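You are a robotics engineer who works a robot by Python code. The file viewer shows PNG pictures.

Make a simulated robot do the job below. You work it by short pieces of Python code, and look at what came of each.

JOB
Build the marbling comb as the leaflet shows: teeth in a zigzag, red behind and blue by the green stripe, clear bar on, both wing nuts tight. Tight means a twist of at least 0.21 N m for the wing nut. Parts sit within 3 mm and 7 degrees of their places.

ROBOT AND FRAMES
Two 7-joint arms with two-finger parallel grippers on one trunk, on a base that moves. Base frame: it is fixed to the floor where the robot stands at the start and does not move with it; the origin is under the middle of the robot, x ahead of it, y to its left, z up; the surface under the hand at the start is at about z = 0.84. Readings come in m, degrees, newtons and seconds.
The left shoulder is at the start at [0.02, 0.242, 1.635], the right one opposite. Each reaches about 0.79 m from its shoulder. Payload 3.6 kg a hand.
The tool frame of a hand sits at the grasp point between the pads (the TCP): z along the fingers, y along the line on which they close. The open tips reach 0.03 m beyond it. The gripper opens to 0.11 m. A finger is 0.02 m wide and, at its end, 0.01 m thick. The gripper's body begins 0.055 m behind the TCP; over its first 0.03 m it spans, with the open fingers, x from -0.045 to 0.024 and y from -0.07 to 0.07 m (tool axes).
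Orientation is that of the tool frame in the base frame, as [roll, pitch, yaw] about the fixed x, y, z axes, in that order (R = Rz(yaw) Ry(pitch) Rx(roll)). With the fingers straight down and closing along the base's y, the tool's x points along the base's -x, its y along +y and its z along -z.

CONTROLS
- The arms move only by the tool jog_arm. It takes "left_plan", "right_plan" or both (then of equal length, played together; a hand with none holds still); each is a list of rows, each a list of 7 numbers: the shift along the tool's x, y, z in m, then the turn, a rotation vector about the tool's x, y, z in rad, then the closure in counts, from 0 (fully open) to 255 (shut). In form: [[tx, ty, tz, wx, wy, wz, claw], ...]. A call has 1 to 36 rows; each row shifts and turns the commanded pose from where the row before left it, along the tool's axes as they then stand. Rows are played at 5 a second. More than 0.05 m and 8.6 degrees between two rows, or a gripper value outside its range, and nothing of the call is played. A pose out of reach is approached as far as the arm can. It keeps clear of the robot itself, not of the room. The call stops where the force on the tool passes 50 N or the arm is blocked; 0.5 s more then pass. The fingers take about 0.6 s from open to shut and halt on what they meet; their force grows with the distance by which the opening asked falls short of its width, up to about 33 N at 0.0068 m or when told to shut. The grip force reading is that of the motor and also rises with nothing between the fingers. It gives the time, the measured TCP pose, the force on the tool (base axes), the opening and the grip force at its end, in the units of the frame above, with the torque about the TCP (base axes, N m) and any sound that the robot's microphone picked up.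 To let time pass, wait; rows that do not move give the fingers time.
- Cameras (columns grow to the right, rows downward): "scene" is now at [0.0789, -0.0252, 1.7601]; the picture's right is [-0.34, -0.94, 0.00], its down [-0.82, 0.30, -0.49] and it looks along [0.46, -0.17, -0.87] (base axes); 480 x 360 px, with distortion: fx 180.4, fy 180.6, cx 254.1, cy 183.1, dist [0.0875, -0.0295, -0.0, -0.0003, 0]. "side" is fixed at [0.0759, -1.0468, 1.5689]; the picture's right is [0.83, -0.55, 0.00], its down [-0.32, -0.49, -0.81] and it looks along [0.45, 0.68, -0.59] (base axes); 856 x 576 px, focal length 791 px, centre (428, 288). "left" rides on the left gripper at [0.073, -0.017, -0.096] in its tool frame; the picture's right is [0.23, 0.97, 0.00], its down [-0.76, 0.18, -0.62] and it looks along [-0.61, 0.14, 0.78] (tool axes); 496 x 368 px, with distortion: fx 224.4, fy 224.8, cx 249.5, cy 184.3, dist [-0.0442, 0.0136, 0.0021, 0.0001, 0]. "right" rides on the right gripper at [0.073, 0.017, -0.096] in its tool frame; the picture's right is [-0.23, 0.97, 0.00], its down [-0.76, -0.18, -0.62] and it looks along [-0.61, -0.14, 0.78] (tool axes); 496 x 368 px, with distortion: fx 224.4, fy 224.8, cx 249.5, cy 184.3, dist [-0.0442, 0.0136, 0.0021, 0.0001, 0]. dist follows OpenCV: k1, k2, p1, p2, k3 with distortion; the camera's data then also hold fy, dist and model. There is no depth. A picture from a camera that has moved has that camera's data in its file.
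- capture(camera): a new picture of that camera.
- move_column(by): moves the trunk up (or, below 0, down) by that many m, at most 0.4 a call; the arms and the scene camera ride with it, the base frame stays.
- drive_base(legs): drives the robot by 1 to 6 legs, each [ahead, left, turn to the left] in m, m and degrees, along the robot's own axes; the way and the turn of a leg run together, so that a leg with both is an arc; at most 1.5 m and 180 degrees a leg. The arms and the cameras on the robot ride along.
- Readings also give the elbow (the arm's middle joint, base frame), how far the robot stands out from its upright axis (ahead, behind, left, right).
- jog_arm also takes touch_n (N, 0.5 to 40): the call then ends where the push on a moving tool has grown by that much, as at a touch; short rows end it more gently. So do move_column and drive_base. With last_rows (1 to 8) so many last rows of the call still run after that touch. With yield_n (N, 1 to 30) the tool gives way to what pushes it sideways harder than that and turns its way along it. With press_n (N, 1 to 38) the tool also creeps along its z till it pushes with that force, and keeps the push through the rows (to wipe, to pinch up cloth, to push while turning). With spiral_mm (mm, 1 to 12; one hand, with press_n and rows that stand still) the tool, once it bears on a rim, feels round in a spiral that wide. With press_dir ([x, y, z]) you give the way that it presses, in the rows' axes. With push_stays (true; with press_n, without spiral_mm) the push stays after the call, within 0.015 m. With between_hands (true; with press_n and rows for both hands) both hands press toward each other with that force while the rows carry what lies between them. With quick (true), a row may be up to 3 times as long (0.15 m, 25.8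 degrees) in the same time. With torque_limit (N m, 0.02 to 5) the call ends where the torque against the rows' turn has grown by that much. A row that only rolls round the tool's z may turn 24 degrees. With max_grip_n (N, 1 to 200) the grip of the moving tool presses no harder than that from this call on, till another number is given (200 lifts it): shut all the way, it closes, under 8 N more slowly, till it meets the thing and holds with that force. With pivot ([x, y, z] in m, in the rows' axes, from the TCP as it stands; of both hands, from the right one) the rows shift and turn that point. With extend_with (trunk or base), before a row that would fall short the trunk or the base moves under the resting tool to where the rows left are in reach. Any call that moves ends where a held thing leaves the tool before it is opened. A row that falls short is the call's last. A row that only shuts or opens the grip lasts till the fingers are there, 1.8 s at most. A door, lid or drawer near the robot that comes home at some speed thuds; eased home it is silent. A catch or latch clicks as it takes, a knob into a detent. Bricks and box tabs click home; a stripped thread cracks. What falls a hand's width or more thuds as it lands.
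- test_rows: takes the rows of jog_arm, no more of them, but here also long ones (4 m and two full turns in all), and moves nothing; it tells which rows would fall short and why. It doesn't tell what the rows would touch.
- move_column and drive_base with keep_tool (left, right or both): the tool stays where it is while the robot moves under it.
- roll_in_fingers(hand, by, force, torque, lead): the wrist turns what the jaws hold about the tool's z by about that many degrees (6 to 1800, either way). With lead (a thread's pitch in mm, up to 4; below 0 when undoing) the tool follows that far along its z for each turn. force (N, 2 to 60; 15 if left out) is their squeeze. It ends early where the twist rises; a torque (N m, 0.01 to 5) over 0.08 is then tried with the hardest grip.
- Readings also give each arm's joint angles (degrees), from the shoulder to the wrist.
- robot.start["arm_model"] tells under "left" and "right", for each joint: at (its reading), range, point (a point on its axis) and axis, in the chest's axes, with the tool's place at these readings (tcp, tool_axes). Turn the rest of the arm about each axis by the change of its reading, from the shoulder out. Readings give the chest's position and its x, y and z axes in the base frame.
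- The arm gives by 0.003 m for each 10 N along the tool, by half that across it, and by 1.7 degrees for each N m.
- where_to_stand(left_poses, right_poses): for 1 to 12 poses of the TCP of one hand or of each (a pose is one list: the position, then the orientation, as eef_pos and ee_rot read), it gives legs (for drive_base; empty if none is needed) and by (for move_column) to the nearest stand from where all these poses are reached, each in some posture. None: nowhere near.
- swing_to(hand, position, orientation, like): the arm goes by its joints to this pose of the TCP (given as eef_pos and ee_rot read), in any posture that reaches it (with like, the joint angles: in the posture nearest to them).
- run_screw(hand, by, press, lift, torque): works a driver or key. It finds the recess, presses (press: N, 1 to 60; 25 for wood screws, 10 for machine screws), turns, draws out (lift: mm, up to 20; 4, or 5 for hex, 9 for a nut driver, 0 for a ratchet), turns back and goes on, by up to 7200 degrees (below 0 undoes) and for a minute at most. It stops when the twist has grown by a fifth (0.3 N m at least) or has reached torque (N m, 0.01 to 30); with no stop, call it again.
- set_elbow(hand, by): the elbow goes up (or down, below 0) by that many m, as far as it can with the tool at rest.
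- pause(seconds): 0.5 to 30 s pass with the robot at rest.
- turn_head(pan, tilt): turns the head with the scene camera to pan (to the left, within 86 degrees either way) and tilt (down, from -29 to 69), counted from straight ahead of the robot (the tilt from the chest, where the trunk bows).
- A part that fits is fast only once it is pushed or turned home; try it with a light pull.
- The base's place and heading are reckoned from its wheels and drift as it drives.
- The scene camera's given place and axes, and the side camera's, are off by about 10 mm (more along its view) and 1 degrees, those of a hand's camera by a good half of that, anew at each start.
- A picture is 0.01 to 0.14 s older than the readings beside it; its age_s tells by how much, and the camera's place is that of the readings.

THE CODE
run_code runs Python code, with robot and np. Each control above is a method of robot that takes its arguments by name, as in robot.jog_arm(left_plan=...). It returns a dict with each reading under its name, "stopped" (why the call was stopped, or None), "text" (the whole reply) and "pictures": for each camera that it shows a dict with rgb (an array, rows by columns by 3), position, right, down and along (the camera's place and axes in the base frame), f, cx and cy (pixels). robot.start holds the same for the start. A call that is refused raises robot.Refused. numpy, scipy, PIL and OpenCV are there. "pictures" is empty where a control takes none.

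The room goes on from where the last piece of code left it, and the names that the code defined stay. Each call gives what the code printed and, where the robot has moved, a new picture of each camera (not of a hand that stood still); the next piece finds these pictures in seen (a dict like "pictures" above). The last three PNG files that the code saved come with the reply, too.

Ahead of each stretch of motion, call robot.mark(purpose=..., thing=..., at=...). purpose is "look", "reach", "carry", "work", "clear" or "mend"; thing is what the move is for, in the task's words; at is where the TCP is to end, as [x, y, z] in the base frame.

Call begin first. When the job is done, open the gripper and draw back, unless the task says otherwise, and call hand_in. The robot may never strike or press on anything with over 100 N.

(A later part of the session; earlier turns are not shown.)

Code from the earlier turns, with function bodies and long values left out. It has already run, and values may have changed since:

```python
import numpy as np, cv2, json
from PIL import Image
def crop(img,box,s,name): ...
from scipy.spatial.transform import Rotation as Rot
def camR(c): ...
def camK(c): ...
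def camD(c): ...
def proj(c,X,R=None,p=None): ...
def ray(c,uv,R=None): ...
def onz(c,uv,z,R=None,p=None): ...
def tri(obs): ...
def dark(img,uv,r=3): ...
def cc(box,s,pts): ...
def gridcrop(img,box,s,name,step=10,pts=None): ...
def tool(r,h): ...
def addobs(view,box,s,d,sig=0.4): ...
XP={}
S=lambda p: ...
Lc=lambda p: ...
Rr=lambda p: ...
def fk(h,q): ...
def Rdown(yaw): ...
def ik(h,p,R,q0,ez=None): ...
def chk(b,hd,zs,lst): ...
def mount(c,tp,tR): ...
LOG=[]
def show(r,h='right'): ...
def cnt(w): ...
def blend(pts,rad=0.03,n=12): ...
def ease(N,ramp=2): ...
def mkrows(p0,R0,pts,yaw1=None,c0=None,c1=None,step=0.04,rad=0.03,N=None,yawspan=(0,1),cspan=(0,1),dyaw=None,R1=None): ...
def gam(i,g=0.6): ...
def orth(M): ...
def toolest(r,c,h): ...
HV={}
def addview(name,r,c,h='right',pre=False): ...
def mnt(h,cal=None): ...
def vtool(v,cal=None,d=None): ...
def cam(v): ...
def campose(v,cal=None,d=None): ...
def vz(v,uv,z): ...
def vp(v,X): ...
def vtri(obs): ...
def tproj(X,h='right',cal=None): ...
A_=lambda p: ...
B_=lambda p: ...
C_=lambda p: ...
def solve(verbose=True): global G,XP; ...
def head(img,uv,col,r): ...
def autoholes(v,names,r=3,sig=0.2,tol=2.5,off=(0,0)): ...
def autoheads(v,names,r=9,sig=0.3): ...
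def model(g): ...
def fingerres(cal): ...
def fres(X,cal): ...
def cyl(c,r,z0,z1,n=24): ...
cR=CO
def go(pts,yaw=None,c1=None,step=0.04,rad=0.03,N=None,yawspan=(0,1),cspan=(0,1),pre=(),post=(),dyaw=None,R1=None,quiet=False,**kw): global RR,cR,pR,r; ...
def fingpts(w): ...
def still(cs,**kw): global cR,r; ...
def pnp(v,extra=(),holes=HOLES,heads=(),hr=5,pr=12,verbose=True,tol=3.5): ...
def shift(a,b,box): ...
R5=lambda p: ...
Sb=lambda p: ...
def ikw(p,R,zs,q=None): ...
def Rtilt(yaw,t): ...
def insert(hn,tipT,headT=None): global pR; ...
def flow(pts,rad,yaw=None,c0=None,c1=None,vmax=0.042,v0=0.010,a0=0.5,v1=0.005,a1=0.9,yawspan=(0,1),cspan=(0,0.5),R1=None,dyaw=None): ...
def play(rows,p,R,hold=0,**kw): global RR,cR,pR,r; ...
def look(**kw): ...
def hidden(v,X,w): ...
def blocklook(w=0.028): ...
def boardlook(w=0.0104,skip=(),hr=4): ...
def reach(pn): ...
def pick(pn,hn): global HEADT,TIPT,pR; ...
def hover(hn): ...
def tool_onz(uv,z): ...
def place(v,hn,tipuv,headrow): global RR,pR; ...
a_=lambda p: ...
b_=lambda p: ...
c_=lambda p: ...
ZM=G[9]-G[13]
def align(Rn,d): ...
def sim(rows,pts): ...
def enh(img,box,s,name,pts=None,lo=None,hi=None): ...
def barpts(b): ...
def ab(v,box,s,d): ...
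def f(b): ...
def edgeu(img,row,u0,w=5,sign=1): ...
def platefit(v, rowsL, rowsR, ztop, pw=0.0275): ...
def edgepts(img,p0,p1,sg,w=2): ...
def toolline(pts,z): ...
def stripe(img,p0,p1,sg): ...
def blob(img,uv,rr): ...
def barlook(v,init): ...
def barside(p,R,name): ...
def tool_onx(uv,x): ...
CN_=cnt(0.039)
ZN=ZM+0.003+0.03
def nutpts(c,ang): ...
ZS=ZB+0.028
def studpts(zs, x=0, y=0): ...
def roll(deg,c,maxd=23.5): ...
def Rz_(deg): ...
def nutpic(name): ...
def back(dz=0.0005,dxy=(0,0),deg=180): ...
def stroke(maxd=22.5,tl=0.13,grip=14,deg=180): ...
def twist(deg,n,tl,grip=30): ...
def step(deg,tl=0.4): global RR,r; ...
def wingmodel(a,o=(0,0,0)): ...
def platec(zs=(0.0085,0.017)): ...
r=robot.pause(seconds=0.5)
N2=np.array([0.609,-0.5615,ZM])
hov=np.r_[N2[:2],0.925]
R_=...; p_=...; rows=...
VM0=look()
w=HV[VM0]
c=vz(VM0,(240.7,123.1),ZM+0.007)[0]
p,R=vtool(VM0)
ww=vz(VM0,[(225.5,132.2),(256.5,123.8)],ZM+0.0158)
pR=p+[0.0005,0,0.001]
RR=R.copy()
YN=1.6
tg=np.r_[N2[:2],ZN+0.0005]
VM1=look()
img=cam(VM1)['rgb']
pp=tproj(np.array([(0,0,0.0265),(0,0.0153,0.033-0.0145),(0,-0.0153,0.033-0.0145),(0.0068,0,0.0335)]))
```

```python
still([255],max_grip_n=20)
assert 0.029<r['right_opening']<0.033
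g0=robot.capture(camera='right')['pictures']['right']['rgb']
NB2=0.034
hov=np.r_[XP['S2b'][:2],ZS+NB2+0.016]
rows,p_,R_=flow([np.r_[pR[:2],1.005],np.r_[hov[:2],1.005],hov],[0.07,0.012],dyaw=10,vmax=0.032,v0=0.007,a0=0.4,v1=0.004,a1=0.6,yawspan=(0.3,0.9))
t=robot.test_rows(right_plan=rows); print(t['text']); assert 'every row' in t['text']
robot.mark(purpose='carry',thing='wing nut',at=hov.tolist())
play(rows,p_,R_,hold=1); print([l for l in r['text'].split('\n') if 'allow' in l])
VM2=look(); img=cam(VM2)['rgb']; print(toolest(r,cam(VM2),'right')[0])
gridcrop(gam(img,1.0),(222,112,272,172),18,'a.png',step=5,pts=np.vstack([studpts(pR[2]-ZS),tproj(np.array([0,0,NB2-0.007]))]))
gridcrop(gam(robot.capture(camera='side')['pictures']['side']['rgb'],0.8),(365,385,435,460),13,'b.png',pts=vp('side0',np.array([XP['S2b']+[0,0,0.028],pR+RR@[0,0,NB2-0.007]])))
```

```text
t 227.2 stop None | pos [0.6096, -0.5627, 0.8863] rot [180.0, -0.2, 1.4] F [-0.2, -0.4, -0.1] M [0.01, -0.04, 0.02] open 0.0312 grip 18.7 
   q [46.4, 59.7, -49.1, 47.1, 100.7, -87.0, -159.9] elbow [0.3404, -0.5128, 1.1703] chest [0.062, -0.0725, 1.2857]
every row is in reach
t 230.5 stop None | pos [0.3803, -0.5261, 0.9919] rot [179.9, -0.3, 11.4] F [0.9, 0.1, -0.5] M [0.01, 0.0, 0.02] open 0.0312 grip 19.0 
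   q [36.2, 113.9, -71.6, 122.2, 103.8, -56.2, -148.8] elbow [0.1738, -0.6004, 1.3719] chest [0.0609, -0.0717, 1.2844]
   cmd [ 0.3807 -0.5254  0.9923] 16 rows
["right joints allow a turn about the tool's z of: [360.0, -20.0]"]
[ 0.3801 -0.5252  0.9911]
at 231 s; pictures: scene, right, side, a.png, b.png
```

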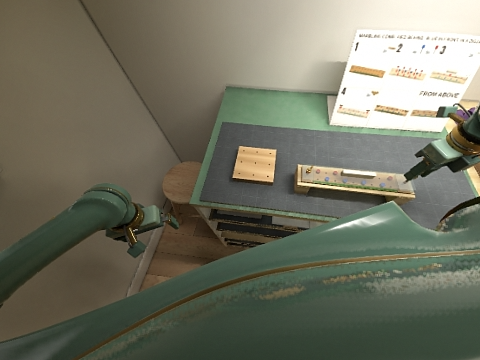

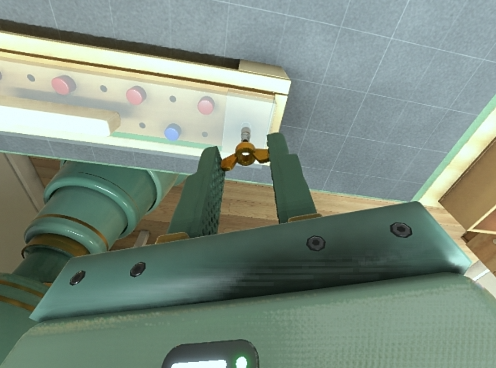

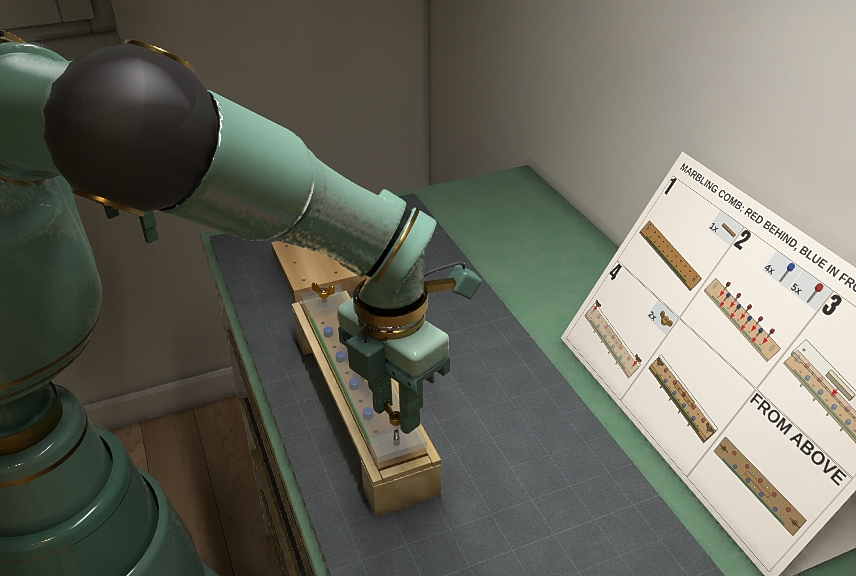

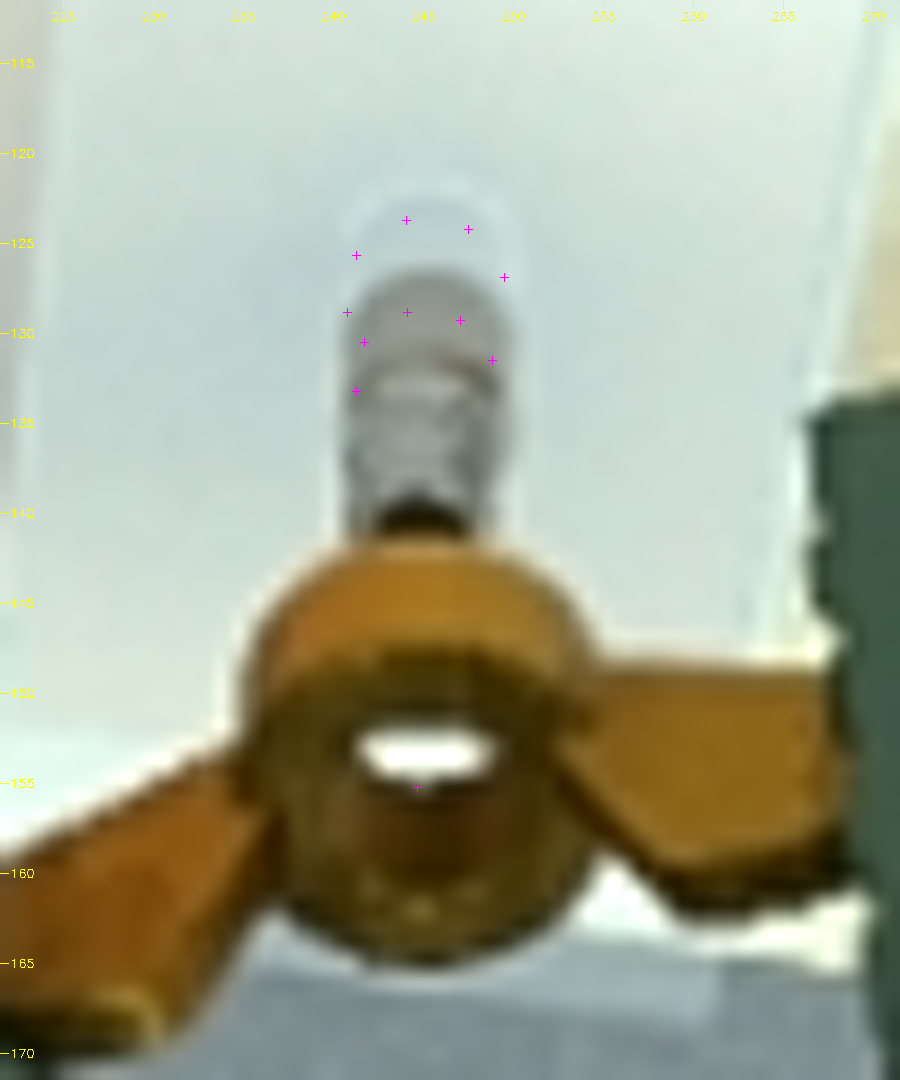

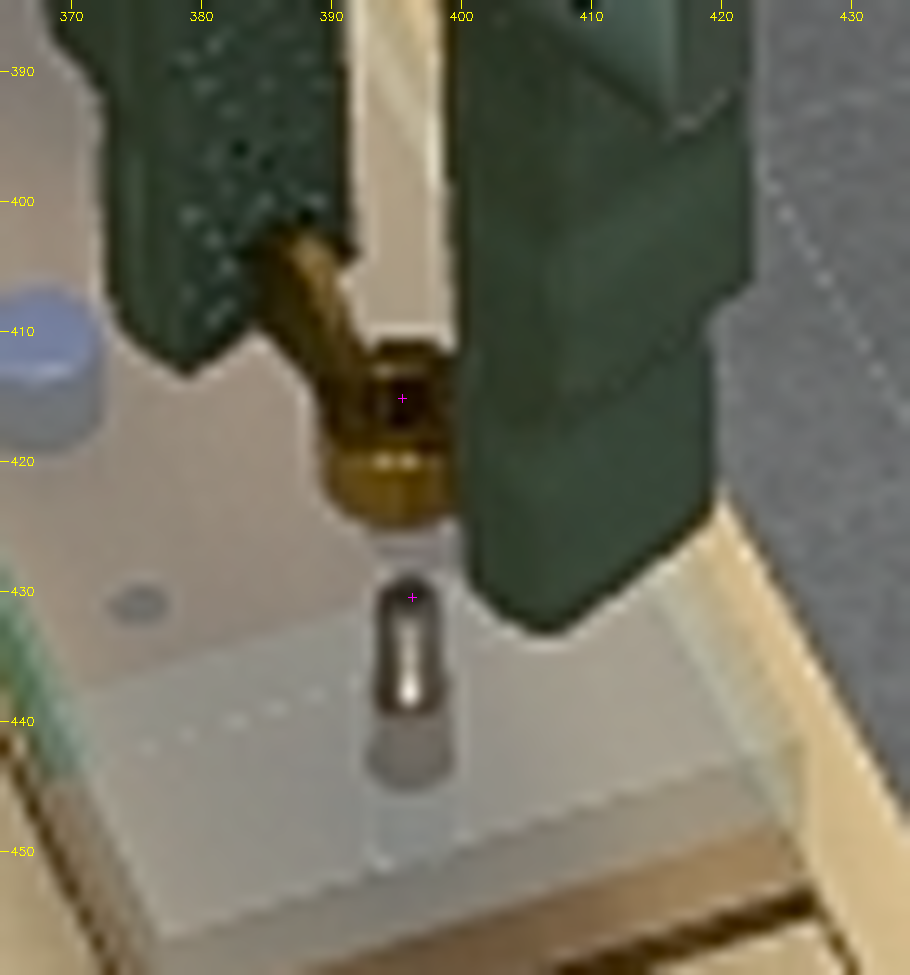

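```python
import inspect
tgt=pR+RR@np.array([-0.0010,-0.0004,0.0]); tgt[2]=0.9798
robot.mark(purpose='carry',thing='second wing nut onto the right stud',at=[float(tgt[0]),float(tgt[1]),0.974])
rows,p,R=flow([tgt],0.005,vmax=0.006,v0=0.004,v1=0.002)
play(rows,p,R,hold=1)
v=look(); VN1=v
zs=pR[2]-ZS
gridcrop(gam(cam(v)['rgb'],0.8),(205,112,285,187),11,'a.png',step=5,pts=np.vstack([studpts(zs),tproj(np.array([(0,0,0.0265)]))]))
gridcrop(gam(cam(v)['rgb'],0.8),(205,112,285,187),11,'a2.png',step=5)
s=robot.capture(camera='side')['pictures']['side']
gridcrop(s['rgb'],(360,390,430,460),12,'b.png',step=5)
print(zs, studpts(zs))
```

```text
t 231.7 stop None | pos [0.3801, -0.5243, 0.9785] rot [179.9, -0.3, 11.4] F [-0.1, 0.3, 0.3] M [0.01, 0.04, 0.01] open 0.0312 grip 19.2 
   q [35.6, 112.3, -72.8, 121.6, 101.2, -54.6, -147.8] elbow [0.1803, -0.6006, 1.3656] chest [0.0609, -0.0716, 1.2844]
   cmd [ 0.3797 -0.5252  0.9798] 4 rows
0.03748949614256081 [[240.9668 140.7292]
 [241.3983 137.8989]
 [243.9412 136.1871]
 [247.092  136.6362]
 [248.9612 138.97  ]
 [240.4476 135.8246]
 [240.941  132.5119]
 [243.8758 130.5048]
 [247.5147 131.0325]
 [249.6678 133.7681]]
at 232 s; pictures: scene, right, side, a.png, a2.png, b.png
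```

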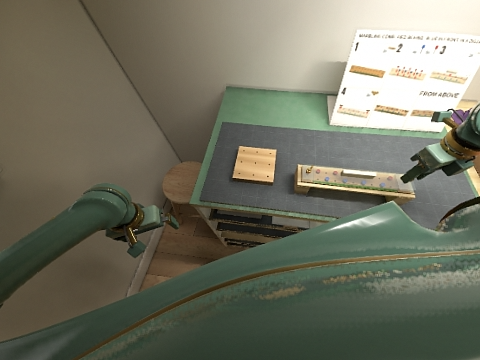

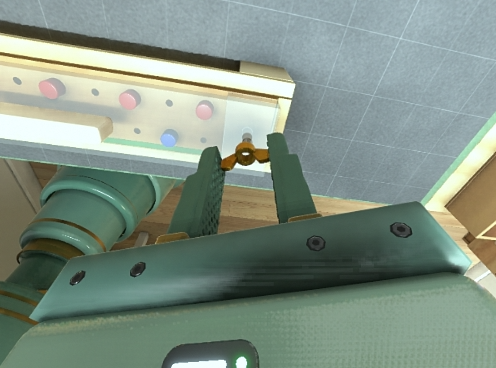

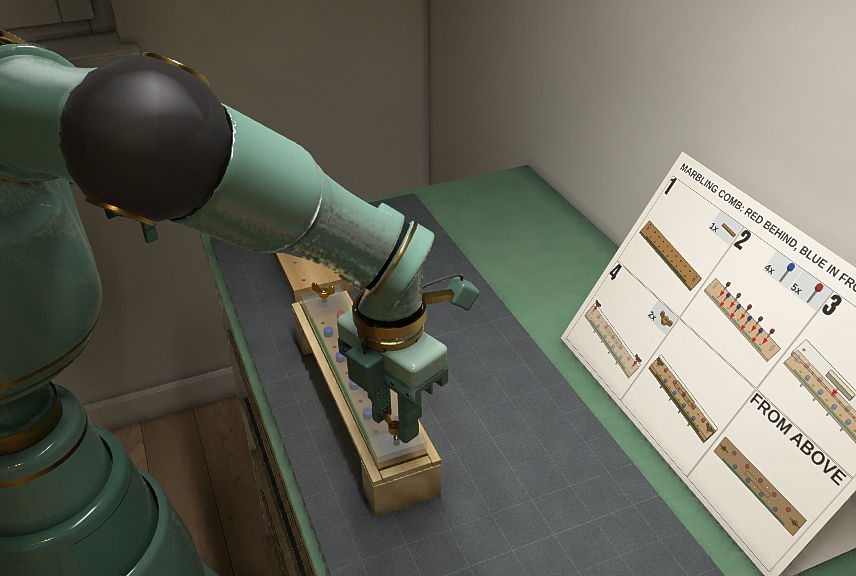

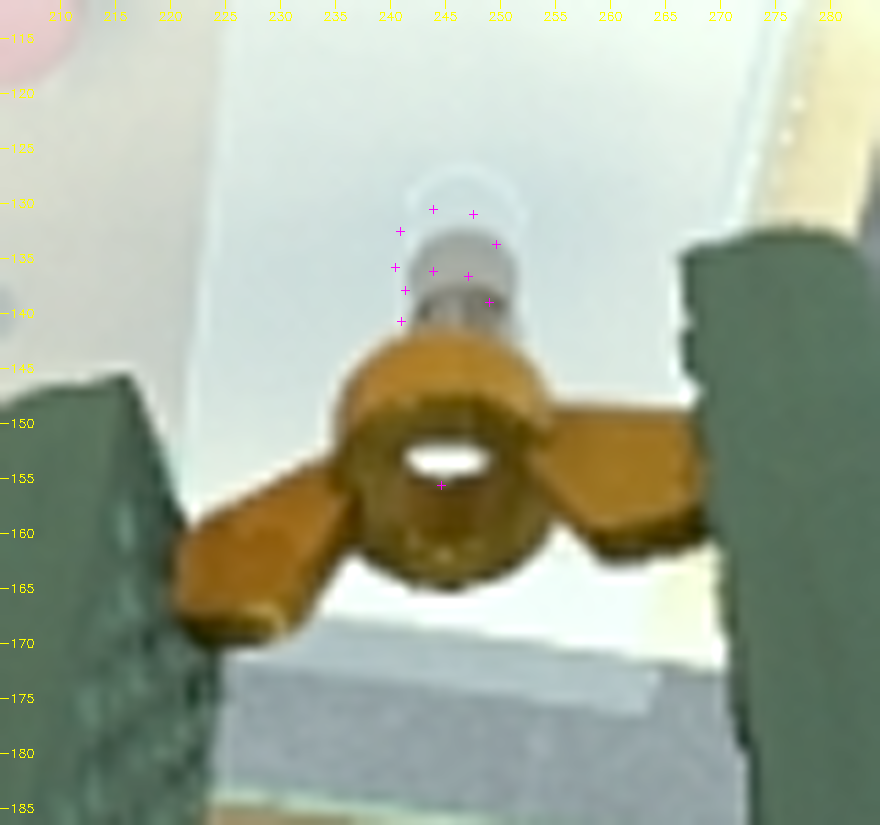

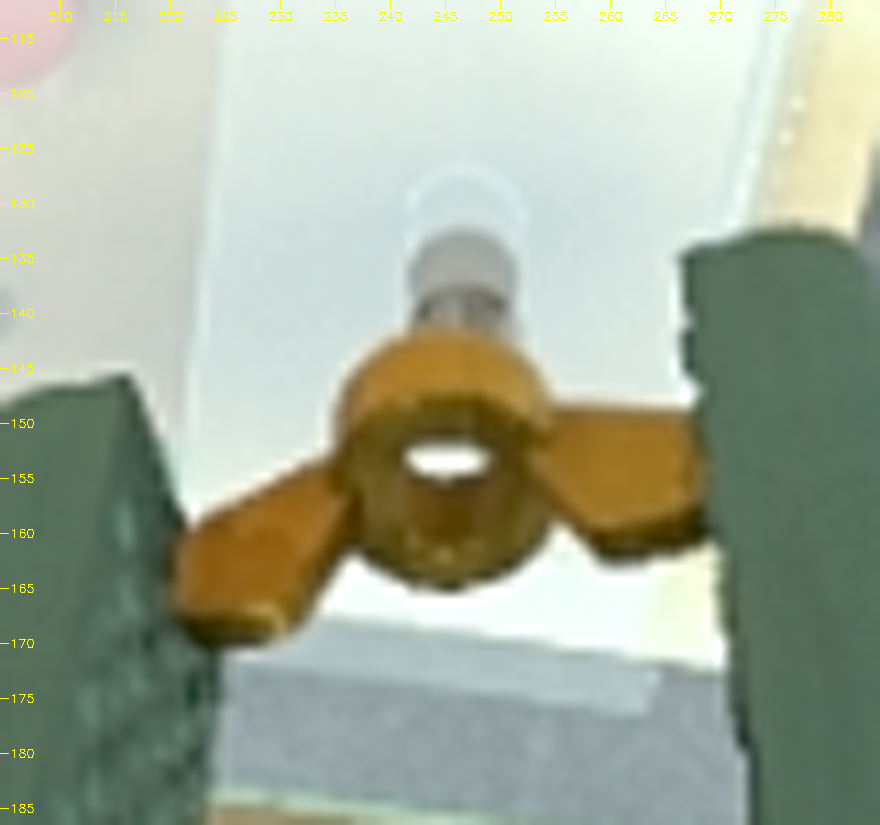

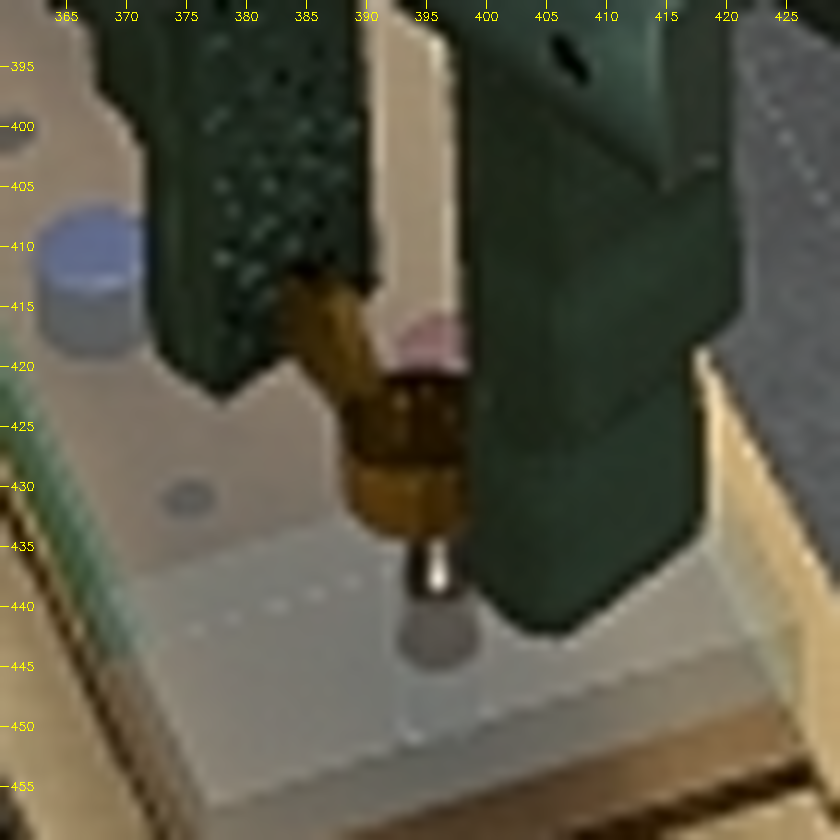

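```python
def ring(x,y,z,r_):
    t=np.linspace(0,2*np.pi,200); q=tproj(np.c_[x+r_*np.cos(t),y+r_*np.sin(t),np.full(200,z)])
    return np.array([(q[:,0].min()+q[:,0].max())/2,q[:,1].min(),q[:,0].max()-q[:,0].min()])
from scipy.optimize import least_squares
for zs in (0.0355,0.0365,0.0375):
    f=lambda a: np.r_[ring(a[0],a[1],zs+0.0112,0.003)[:2]-(246.2,137.6), ring(a[0],a[1],zs+0.0195,0.0036)[:2]-(246.6,132.4)]
    s_=least_squares(f,[0,0],x_scale=0.001); print(zs,s_.x*1000,s_.fun)
# nut
for nb in (0.033,0.034,0.035):
    f=lambda a: ring(a[0],a[1],nb,0.0063)[:2]-(244.9,141.3)
    s_=least_squares(f,[0,0],x_scale=0.001); print('nut',nb,s_.x*1000,ring(*s_.x,nb,0.0063))
print(tproj(np.array([(0,0,0.0265)])))
```

```text
0.0355 [-0.6831  0.907 ] [ 0.1789  0.3042 -0.1862 -0.311 ]
0.0365 [-1.1523  0.7881] [ 0.179   0.2852 -0.1863 -0.2915]
0.0375 [-1.6215  0.6692] [ 0.1792  0.2665 -0.1863 -0.2723]
nut 0.033 [0.6069 0.2508] [244.9    141.3     18.7945]
nut 0.034 [0.107  0.1167] [244.9   141.3    18.657]
nut 0.035 [-0.3929 -0.0174] [244.9    141.3     18.5216]
[[244.6734 155.6267]]
at 232 s; pictures: none, as the robot has not moved
```

```python
tgt=pR+RR@np.array([-0.0004,0.0007,0.0]); tgt[2]=0.9718
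robot.mark(purpose='carry',thing='second wing nut onto the right stud',at=[float(x) for x in tgt])
rows=[[-0.0004,0.0007,0.001,0,0,0,255]]+[[0,0,0.001,0,0,0,255]]*7
play(rows,tgt,RR,touch_n=3)
print(r['text'].split('\n')[0:3])
v=look(); VN2=v
zs=r['right_eef_pos'][2]-ZS
gridcrop(gam(cam(v)['rgb'],0.8),(205,112,285,187),11,'a.png',step=5,pts=np.vstack([studpts(zs),tproj(np.array([(0,0,0.0265)]))]))
s=robot.capture(camera='side')['pictures']['side']
gridcrop(s['rgb'],(360,390,430,460),12,'b.png',step=5)
print(zs)
```

```text
t 234.0 stop stopped in row 8 (right hand): the force on the tool changed by as much as was asked; the commanded pose now lies on the row's line, as far along as the tool got | pos [0.3805, -0.525, 0.9736] rot [-180.0, -0.4, 11.4] F [2.5, -0.6, 1.4] M [0.06, -0.03, -0.01] open 0.0312 grip 18.6 
   q [35.3, 111.5, -73.4, 120.8, 100.3, -53.6, -148.0] elbow [0.1822, -0.6014, 1.3603] chest [0.0612, -0.0716, 1.2844]
   cmd [ 0.3794 -0.5259  0.9718] 8 rows
['clock: 234.0', 'left_eef_pos: [0.3052, 0.2224, 0.8681]', 'left_ee_rot: [180.0, -0.1, -165.0]']
0.031289496142560824
at 234 s; pictures: scene, right, side, a.png, b.png
```

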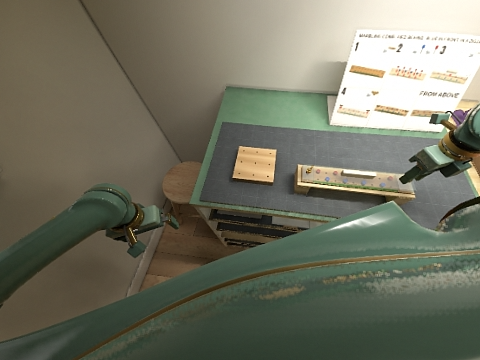

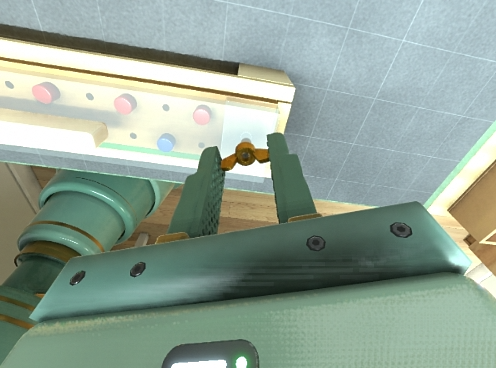

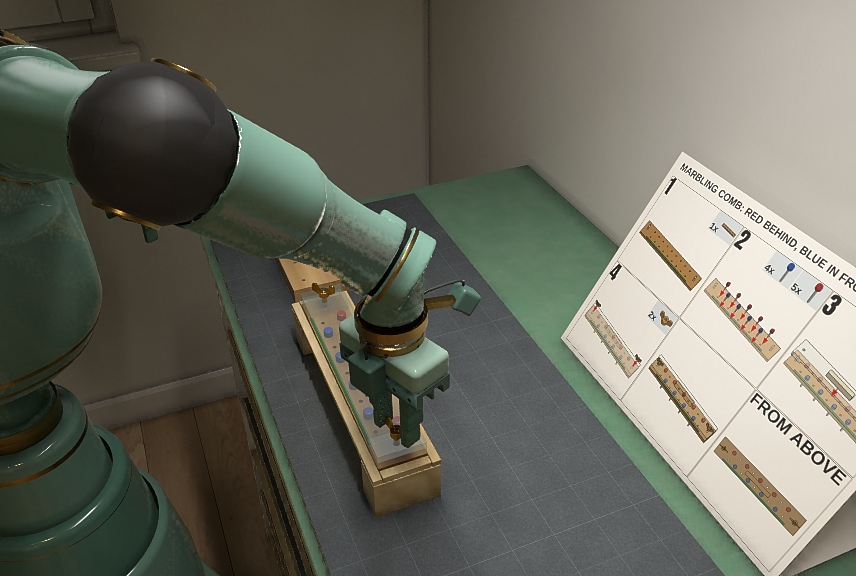

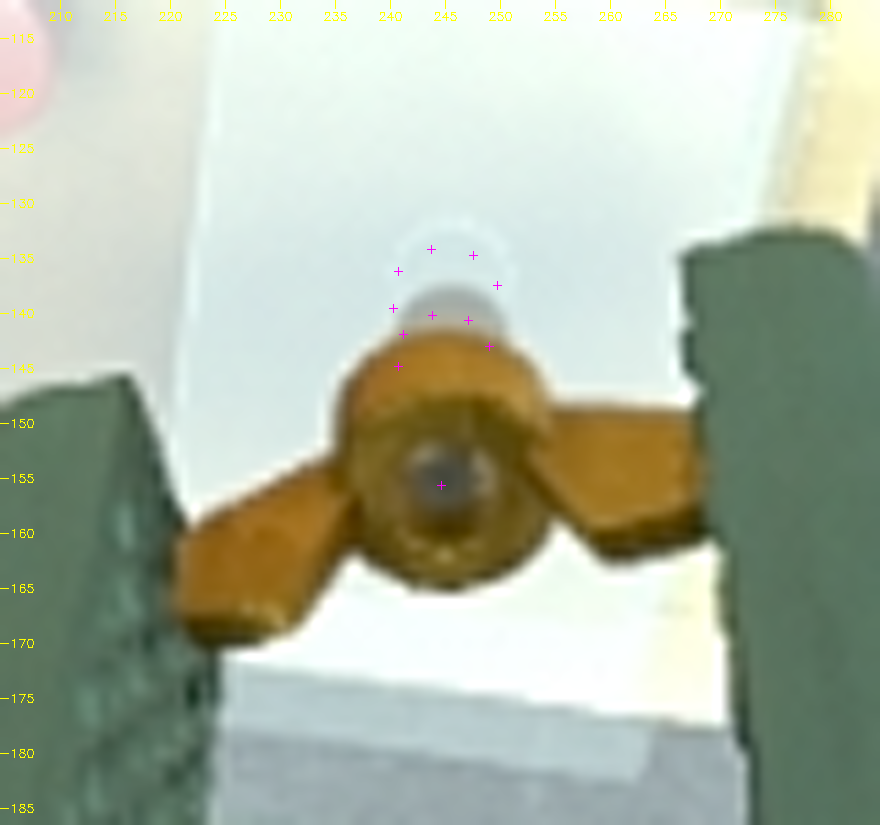

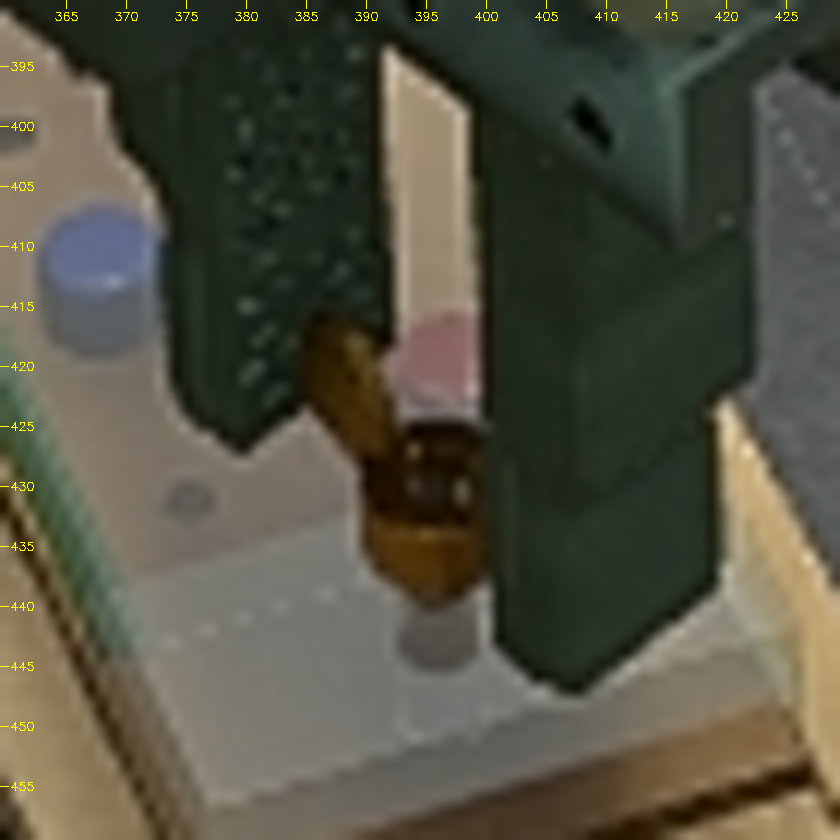

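```python
for j in robot.start['arm_model']['right']['joints'] if isinstance(robot.start['arm_model']['right'],dict) and 'joints' in robot.start['arm_model']['right'] else [robot.start['arm_model']['right']]:
    print(j)
print([l for l in r['text'].split('\n') if 'allow' in l])
t=robot.test_rows(right_plan=roll(355,255,23.5)); print(t['text'])
for x in LOG[-40:]:
    print(x['clock'],x['right_eef_pos'],x['right_ee_rot'],x['right_joint angles'][6],x['right_ft_force'],x['right_moment'],x['right_opening'],(x['stopped'] or '')[:40])
```

```text
{'at': [2.53, 26.04, -7.7, 104.48, 72.48, -127.95, 59.09], 'range': [[-66.0, 170.0], [-23.0, 147.0], [-147.0, 147.0], [2.0, 144.0], [-164.0, 164.0], [-164.0, 164.0], [-172.0, 172.0]], 'point': [[0.0195, -0.1735, 0.0003], [0.0195, -0.2415, 0.0003], [0.0233, -0.2826, -0.0837], [0.0609, -0.375, -0.2802], [0.157, -0.3656, -0.2863], [0.3432, -0.3213, -0.2451], [0.3432, -0.3213, -0.3001]], 'axis': [[0.0, -1.0, 0.0001], [-0.999, 0.0, -0.0445], [0.04, -0.439, -0.8976], [0.1145, -0.8904, 0.4406], [0.9511, 0.2263, 0.2102], [0.7425, -0.445, -0.5007], [-0.0008, -0.0001, -1.0]], 'slides': [False, False, False, False, False, False, False], 'tcp': [0.3431, -0.3213, -0.4351], 'tool_axes': [[-1.0, 0.0003, 0.0008], [0.0003, 1.0, -0.0001], [-0.0008, -0.0001, -1.0]]}
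["right joints allow a turn about the tool's z of: [360.0, -20.0]"]
every row is in reach
151.8 [0.4349, -0.2565, 0.9755] [-180.0, 0.0, 75.3] -142.8 [0.3, 0.5, -0.4] [-0.03, 0.0, -0.03] 0.0312 stopped in row 6 (right hand): the force
153.0 [0.434, -0.258, 0.9714] [-180.0, -0.1, 75.3] -143.3 [1.1, 2.4, 0.2] [0.08, -0.05, 0.0] 0.0312 
157.2 [0.435, -0.2564, 0.9701] [179.8, 0.0, 140.2] 148.3 [0.0, 2.1, 4.2] [0.06, -0.01, 0.02] 0.0312 
160.3 [0.4358, -0.2564, 0.9692] [179.9, -0.2, -39.6] -30.7 [0.1, -0.3, -0.1] [-0.01, 0.02, 0.04] 0.041 
163.5 [0.4354, -0.2565, 0.9691] [-179.8, -0.1, 140.1] 148.1 [-0.9, 0.0, 2.5] [-0.02, -0.02, 0.02] 0.031 
166.2 [0.4346, -0.2576, 0.9675] [179.7, -0.1, -39.4] -31.4 [0.0, 0.0, -0.8] [-0.01, 0.0, -0.04] 0.0415 
170.0 [0.4364, -0.2574, 0.9671] [-179.8, 0.2, 140.3] 148.0 [-0.6, -0.5, 0.6] [0.01, -0.01, 0.04] 0.0312 
172.7 [0.4338, -0.2572, 0.9683] [179.7, 0.0, -39.3] -31.6 [0.0, 0.1, 0.2] [-0.03, -0.01, 0.03] 0.0418 
176.2 [0.4343, -0.2574, 0.967] [-179.8, 0.1, 140.5] 147.6 [0.3, -0.6, -1.0] [0.01, -0.01, -0.01] 0.0313 
178.8 [0.4352, -0.258, 0.9679] [179.7, 0.1, -39.6] -31.3 [-0.1, 0.4, -0.1] [-0.01, 0.01, 0.01] 0.041 
181.6 [0.4356, -0.2582, 0.9677] [-179.9, 0.2, 140.4] 147.6 [-1.0, -1.2, 0.7] [-0.02, 0.0, 0.01] 0.0312 
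184.2 [0.4336, -0.2566, 0.967] [179.8, 0.1, -39.3] -31.6 [-0.7, -0.4, -0.1] [-0.02, 0.01, 0.01] 0.0414 
187.1 [0.4336, -0.2566, 0.9669] [-179.9, 0.2, 140.4] 148.0 [-1.1, 0.2, 0.4] [0.02, 0.0, 0.02] 0.0314 
190.2 [0.4343, -0.2571, 0.9661] [179.6, 0.0, -39.5] -31.5 [0.5, 0.3, 0.1] [-0.01, -0.02, -0.01] 0.0414 
193.0 [0.4335, -0.2572, 0.9663] [179.9, -0.1, 140.4] 147.1 [-0.1, 0.5, -0.4] [0.03, 0.01, 0.05] 0.0313 
195.7 [0.4351, -0.2572, 0.9665] [179.6, -0.1, -39.5] -31.9 [-0.2, 0.1, 0.7] [0.0, -0.02, -0.03] 0.0415 
198.0 [0.4337, -0.2566, 0.9652] [-179.8, 0.1, -116.7] 44.9 [0.2, 0.4, 1.4] [0.05, 0.02, -0.11] 0.0311 stopped in row 6 (right hand): the torqu
200.6 [0.4334, -0.2567, 0.9652] [-179.9, -0.1, -124.7] 53.0 [-1.4, -0.3, 0.9] [0.01, 0.01, -0.05] 0.0308 stopped in row 6 (right hand): the torqu
201.5 [0.4332, -0.2567, 0.9652] [-179.9, -0.1, -128.0] 56.4 [0.8, -0.2, -0.7] [0.01, 0.04, 0.21] 0.0308 
202.8 [0.4332, -0.2566, 0.9652] [-179.9, -0.1, -132.2] 60.5 [-0.5, -0.9, 3.8] [-0.01, 0.05, 0.1] 0.0308 
203.5 [0.4336, -0.2562, 0.9651] [-179.8, 0.0, -135.9] 64.1 [-1.2, -0.8, 2.5] [-0.07, 0.0, 0.25] 0.0308 
204.2 [0.434, -0.2561, 0.965] [-179.7, 0.1, -139.8] 68.1 [1.1, 1.3, 4.2] [0.04, 0.02, 0.16] 0.0304 
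204.8 [0.4337, -0.2564, 0.9649] [-179.7, 0.1, -144.3] 72.4 [-0.6, -0.2, 3.4] [-0.06, 0.0, 0.1] 0.0299 
205.5 [0.4337, -0.2564, 0.9648] [-180.0, -0.2, -148.4] 76.5 [-0.4, 0.0, 1.4] [0.06, 0.07, -0.01] 0.0292 
207.4 [0.4359, -0.2573, 0.965] [179.8, -0.1, -48.3] -23.3 [-1.4, -2.3, 4.8] [-0.07, -0.1, -0.05] 0.0414 
208.4 [0.4348, -0.2568, 0.9664] [179.7, 0.0, -48.3] -22.8 [-1.0, -0.7, 0.4] [0.06, 0.0, 0.01] 0.0126 
210.8 [0.4347, -0.2566, 0.9664] [180.0, -0.3, -64.4] -6.8 [-1.8, 0.5, 1.4] [-0.01, 0.03, -0.03] 0.0122 stopped in row 7 (right hand): the torqu
211.5 [0.4349, -0.2566, 0.9664] [179.9, -0.3, -65.4] -5.9 [-0.6, -1.3, 1.6] [0.0, -0.02, 0.31] 0.0123 
212.5 [0.435, -0.2567, 0.9664] [-180.0, -0.4, -66.3] -5.0 [-0.6, -1.3, 1.1] [0.07, -0.04, 0.31] 0.0122 
213.7 [0.4351, -0.2567, 0.9664] [-179.8, -0.2, -67.9] -3.4 [0.2, -0.7, 0.3] [-0.01, 0.0, 0.33] 0.0123 
214.7 [0.4351, -0.2567, 0.9664] [-179.9, -0.3, -68.6] -2.6 [1.5, -1.3, 0.8] [-0.03, 0.0, 0.38] 0.0123 
215.9 [0.435, -0.2567, 0.9664] [-179.9, -0.2, -70.2] -1.1 [2.9, -0.8, 1.2] [0.01, -0.04, 0.42] 0.0123 
218.9 [0.435, -0.2567, 0.9664] [-179.8, -0.3, -75.7] 4.3 [1.7, -0.4, 2.0] [-0.03, -0.04, 0.43] 0.0123 
219.9 [0.434, -0.2559, 0.9664] [-179.8, -0.1, -76.5] 5.2 [0.2, 0.5, -0.3] [0.0, 0.02, 0.01] 0.0392 
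223.6 [0.6049, -0.563, 0.9294] [179.7, 0.2, 0.3] -152.1 [-0.9, -1.2, 0.8] [-0.01, -0.02, 0.01] 0.0392 
226.3 [0.6096, -0.5626, 0.8865] [180.0, -0.2, 1.4] -159.9 [-0.1, 0.7, -0.2] [-0.01, -0.02, 0.0] 0.0392 
227.2 [0.6096, -0.5627, 0.8863] [180.0, -0.2, 1.4] -159.9 [-0.2, -0.4, -0.1] [0.01, -0.04, 0.02] 0.0312 
230.5 [0.3803, -0.5261, 0.9919] [179.9, -0.3, 11.4] -148.8 [0.9, 0.1, -0.5] [0.01, 0.0, 0.02] 0.0312 
231.7 [0.3801, -0.5243, 0.9785] [179.9, -0.3, 11.4] -147.8 [-0.1, 0.3, 0.3] [0.01, 0.04, 0.01] 0.0312 
234.0 [0.3805, -0.525, 0.9736] [-180.0, -0.4, 11.4] -148.0 [2.5, -0.6, 1.4] [0.06, -0.03, -0.01] 0.0312 stopped in row 8 (right hand): the force
at 234 s; pictures: scene, side
```

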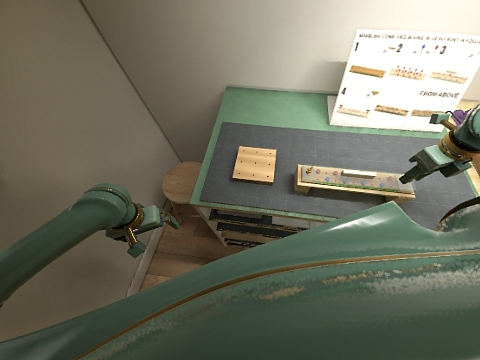

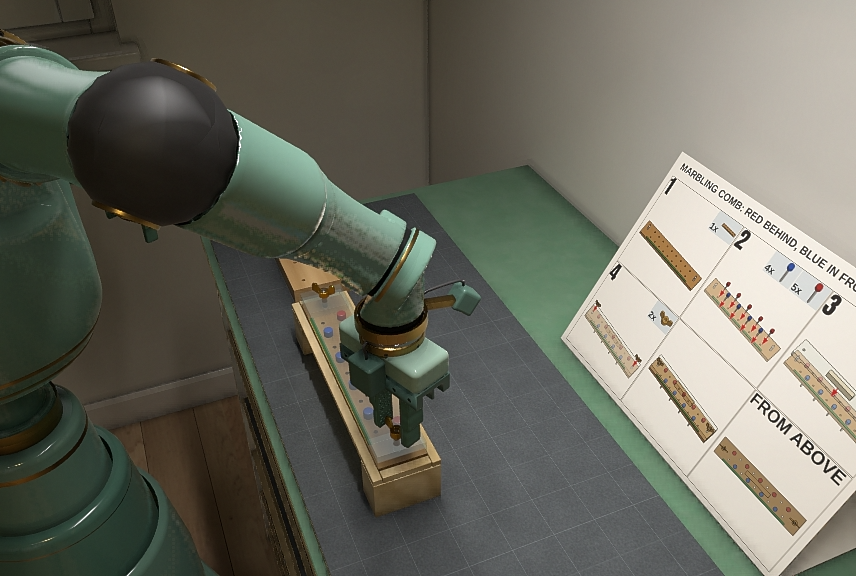

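```python
pR=np.array([pR[0],pR[1],0.9736])
robot.mark(purpose='work',thing='screw the second wing nut down',at=[float(pR[0]+0.0005),float(pR[1]),0.966])
d=RR.T@np.array([0.0005,-0.0001,0])
play([[float(d[0]),float(d[1]),0,0,0,0,255]]+[[0]*6+[255]]*3,pR+np.array([0.0005,-0.0001,0]),RR,press_n=3)
print([l for l in r['text'].split('\n') if ':' not in l[:28]])
v=look()
zs=r['right_eef_pos'][2]-ZS
gridcrop(gam(cam(v)['rgb'],0.8),(205,112,285,187),11,'a.png',step=5)
```

```text
t 235.1 stop None | pos [0.3805, -0.525, 0.9736] rot [179.9, -0.4, 11.4] F [2.1, -0.9, 0.7] M [0.08, -0.02, 0.0] open 0.0312 grip 19.2 
   q [35.3, 111.5, -73.4, 120.8, 100.3, -53.7, -148.0] elbow [0.1829, -0.5981, 1.3628] chest [0.0611, -0.0716, 1.2844]
   cmd [ 0.3799 -0.526   0.9736] 4 rows
["right joints allow a turn about the tool's z of: [360.0, -20.0]", 'trunk travel left (down, up): [-0.398, 0.365]']
at 235 s; pictures: scene, side, a.png
```

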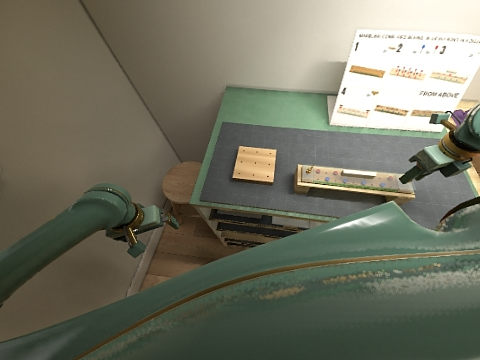

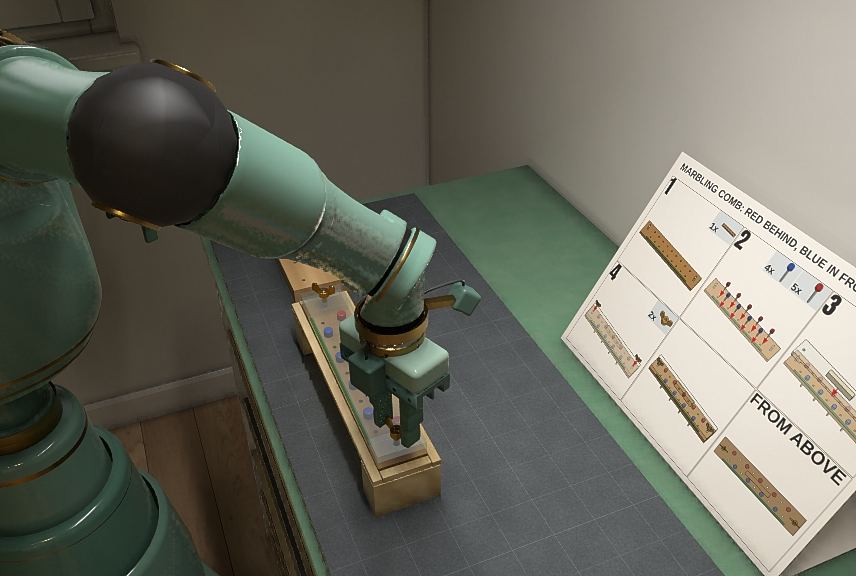

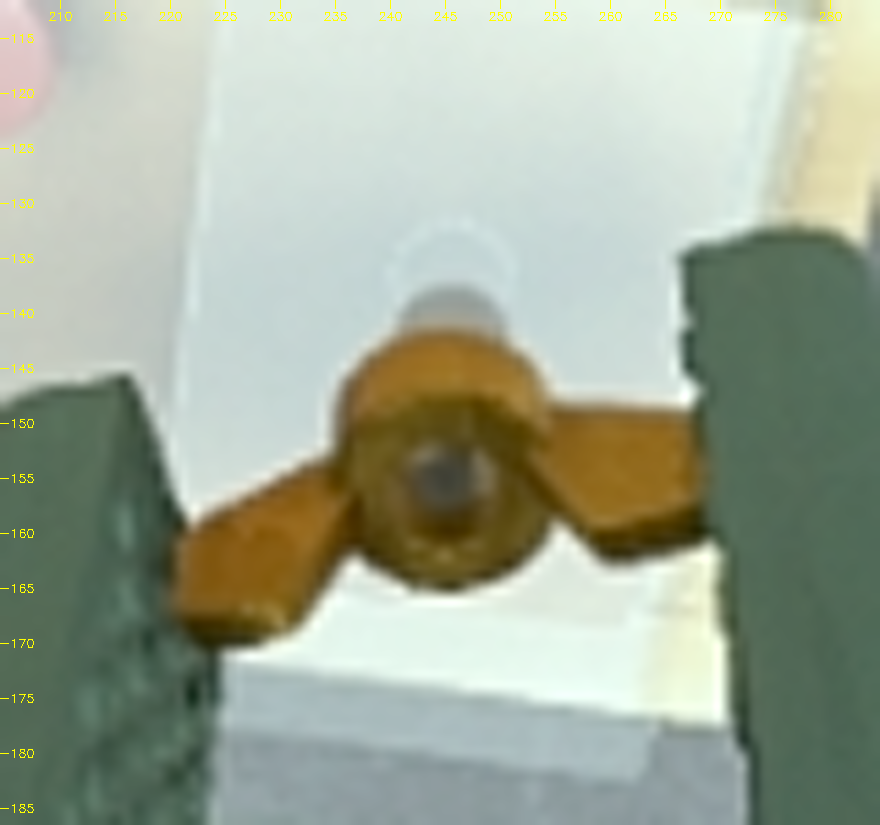

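```python
ks=list(HV.keys())[-26:]
for k in ks: print(k, HV[k]['p'], list(HV[k].keys()) if k==ks[0] else '')
```

```text
right44 [ 0.5181 -0.2393  0.9554] ['h', 'c', 'p', 'R', 'pre', 'd', 'ob']
right45 [ 0.5179 -0.2396  0.8848] 
right46 [ 0.4351 -0.2567  0.9932] 
right47 [ 0.435  -0.257   0.9781] 
right48 [ 0.4346 -0.2572  0.975 ] 
right49 [ 0.4337 -0.2574  0.9738] 
right50 [ 0.4343 -0.257   0.9708] 
right51 [ 0.4351 -0.2564  0.9689] 
right52 [ 0.4348 -0.2565  0.9691] 
right53 [ 0.435  -0.2565  0.9683] 
right54 [ 0.4348 -0.2568  0.9677] 
right55 [ 0.4346 -0.2567  0.9668] 
right56 [ 0.4349 -0.2562  0.9652] 
right57 [ 0.4339 -0.2564  0.9645] 
right58 [ 0.4344 -0.2564  0.9651] 
right59 [ 0.4347 -0.2567  0.9646] 
right60 [ 0.435  -0.2566  0.9656] 
right61 [ 0.4343 -0.2563  0.9656] 
right62 [ 0.4347 -0.2566  0.9655] 
right63 [ 0.4349 -0.2564  0.9656] 
right64 [ 0.6038 -0.5634  0.927 ] 
right65 [ 0.6093 -0.5616  0.8858] 
right66 [ 0.3805 -0.5253  0.9919] 
right67 [ 0.3795 -0.525   0.9793] 
right68 [ 0.3806 -0.5249  0.9727] 
right69 [ 0.3801 -0.5257  0.9733]
at 235 s; pictures: none, as the robot has not moved
```

```python
tiles=[]
for k in ['right47','right48','right49','right50','right51','right56','right67','right68']:
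    gridcrop(gam(cam(k)['rgb'],0.8),(225,125,265,170),8,'tmp.png',step=5)
    im=np.array(Image.open('tmp.png')); cv2.putText(im,k+' %.4f'%HV[k]['p'][2],(60,350),0,0.6,(255,0,0),2); tiles.append(im)
Image.fromarray(np.vstack([np.hstack(tiles[:4]),np.hstack(tiles[4:])])).save('a.png')
import os; os.remove('tmp.png')
```

```text
at 235 s; pictures: a.png
```

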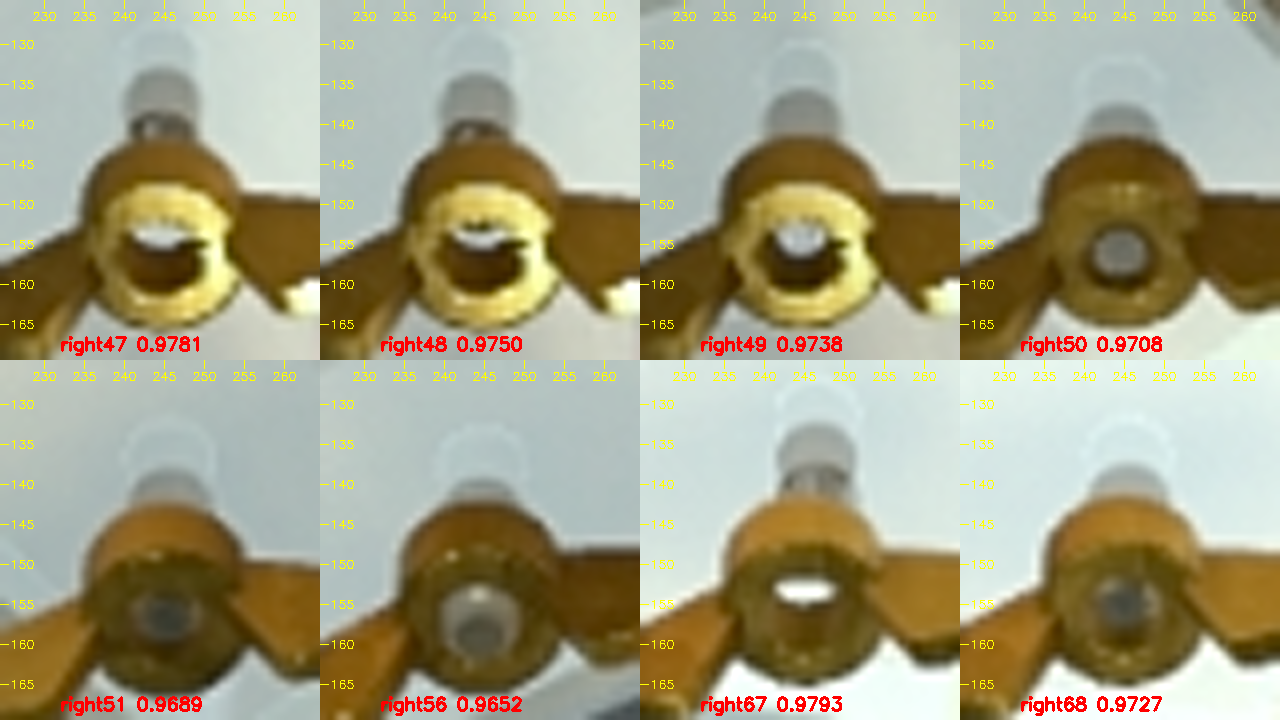

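```python
play(roll(295,255,20),pR,RR@Rz_(295),press_n=3,torque_limit=0.15)
print([l for l in r['text'].split('\n') if ':' not in l[:28]])
v=look()
gridcrop(gam(cam(v)['rgb'],0.8),(205,112,285,187),11,'a.png',step=5)
s=robot.capture(camera='side')['pictures']['side']
gridcrop(s['rgb'],(360,390,430,460),12,'b.png',step=5)
```

```text
t 238.6 stop None | pos [0.3812, -0.5239, 0.9709] rot [179.9, -0.2, 76.1] F [2.7, 1.2, 4.6] M [-0.01, 0.0, 0.04] open 0.0312 grip 18.7 
   q [2.8, 118.1, -53.5, 120.5, 103.4, -34.8, 141.6] elbow [0.2375, -0.5691, 1.4096] chest [0.0618, -0.0706, 1.2849]
   cmd [ 0.3799 -0.526   0.9736] 15 rows
["right joints allow a turn about the tool's z of: [90.0, -320.0]", 'trunk travel left (down, up): [-0.398, 0.365]']
at 239 s; pictures: scene, right, side, a.png, b.png
```

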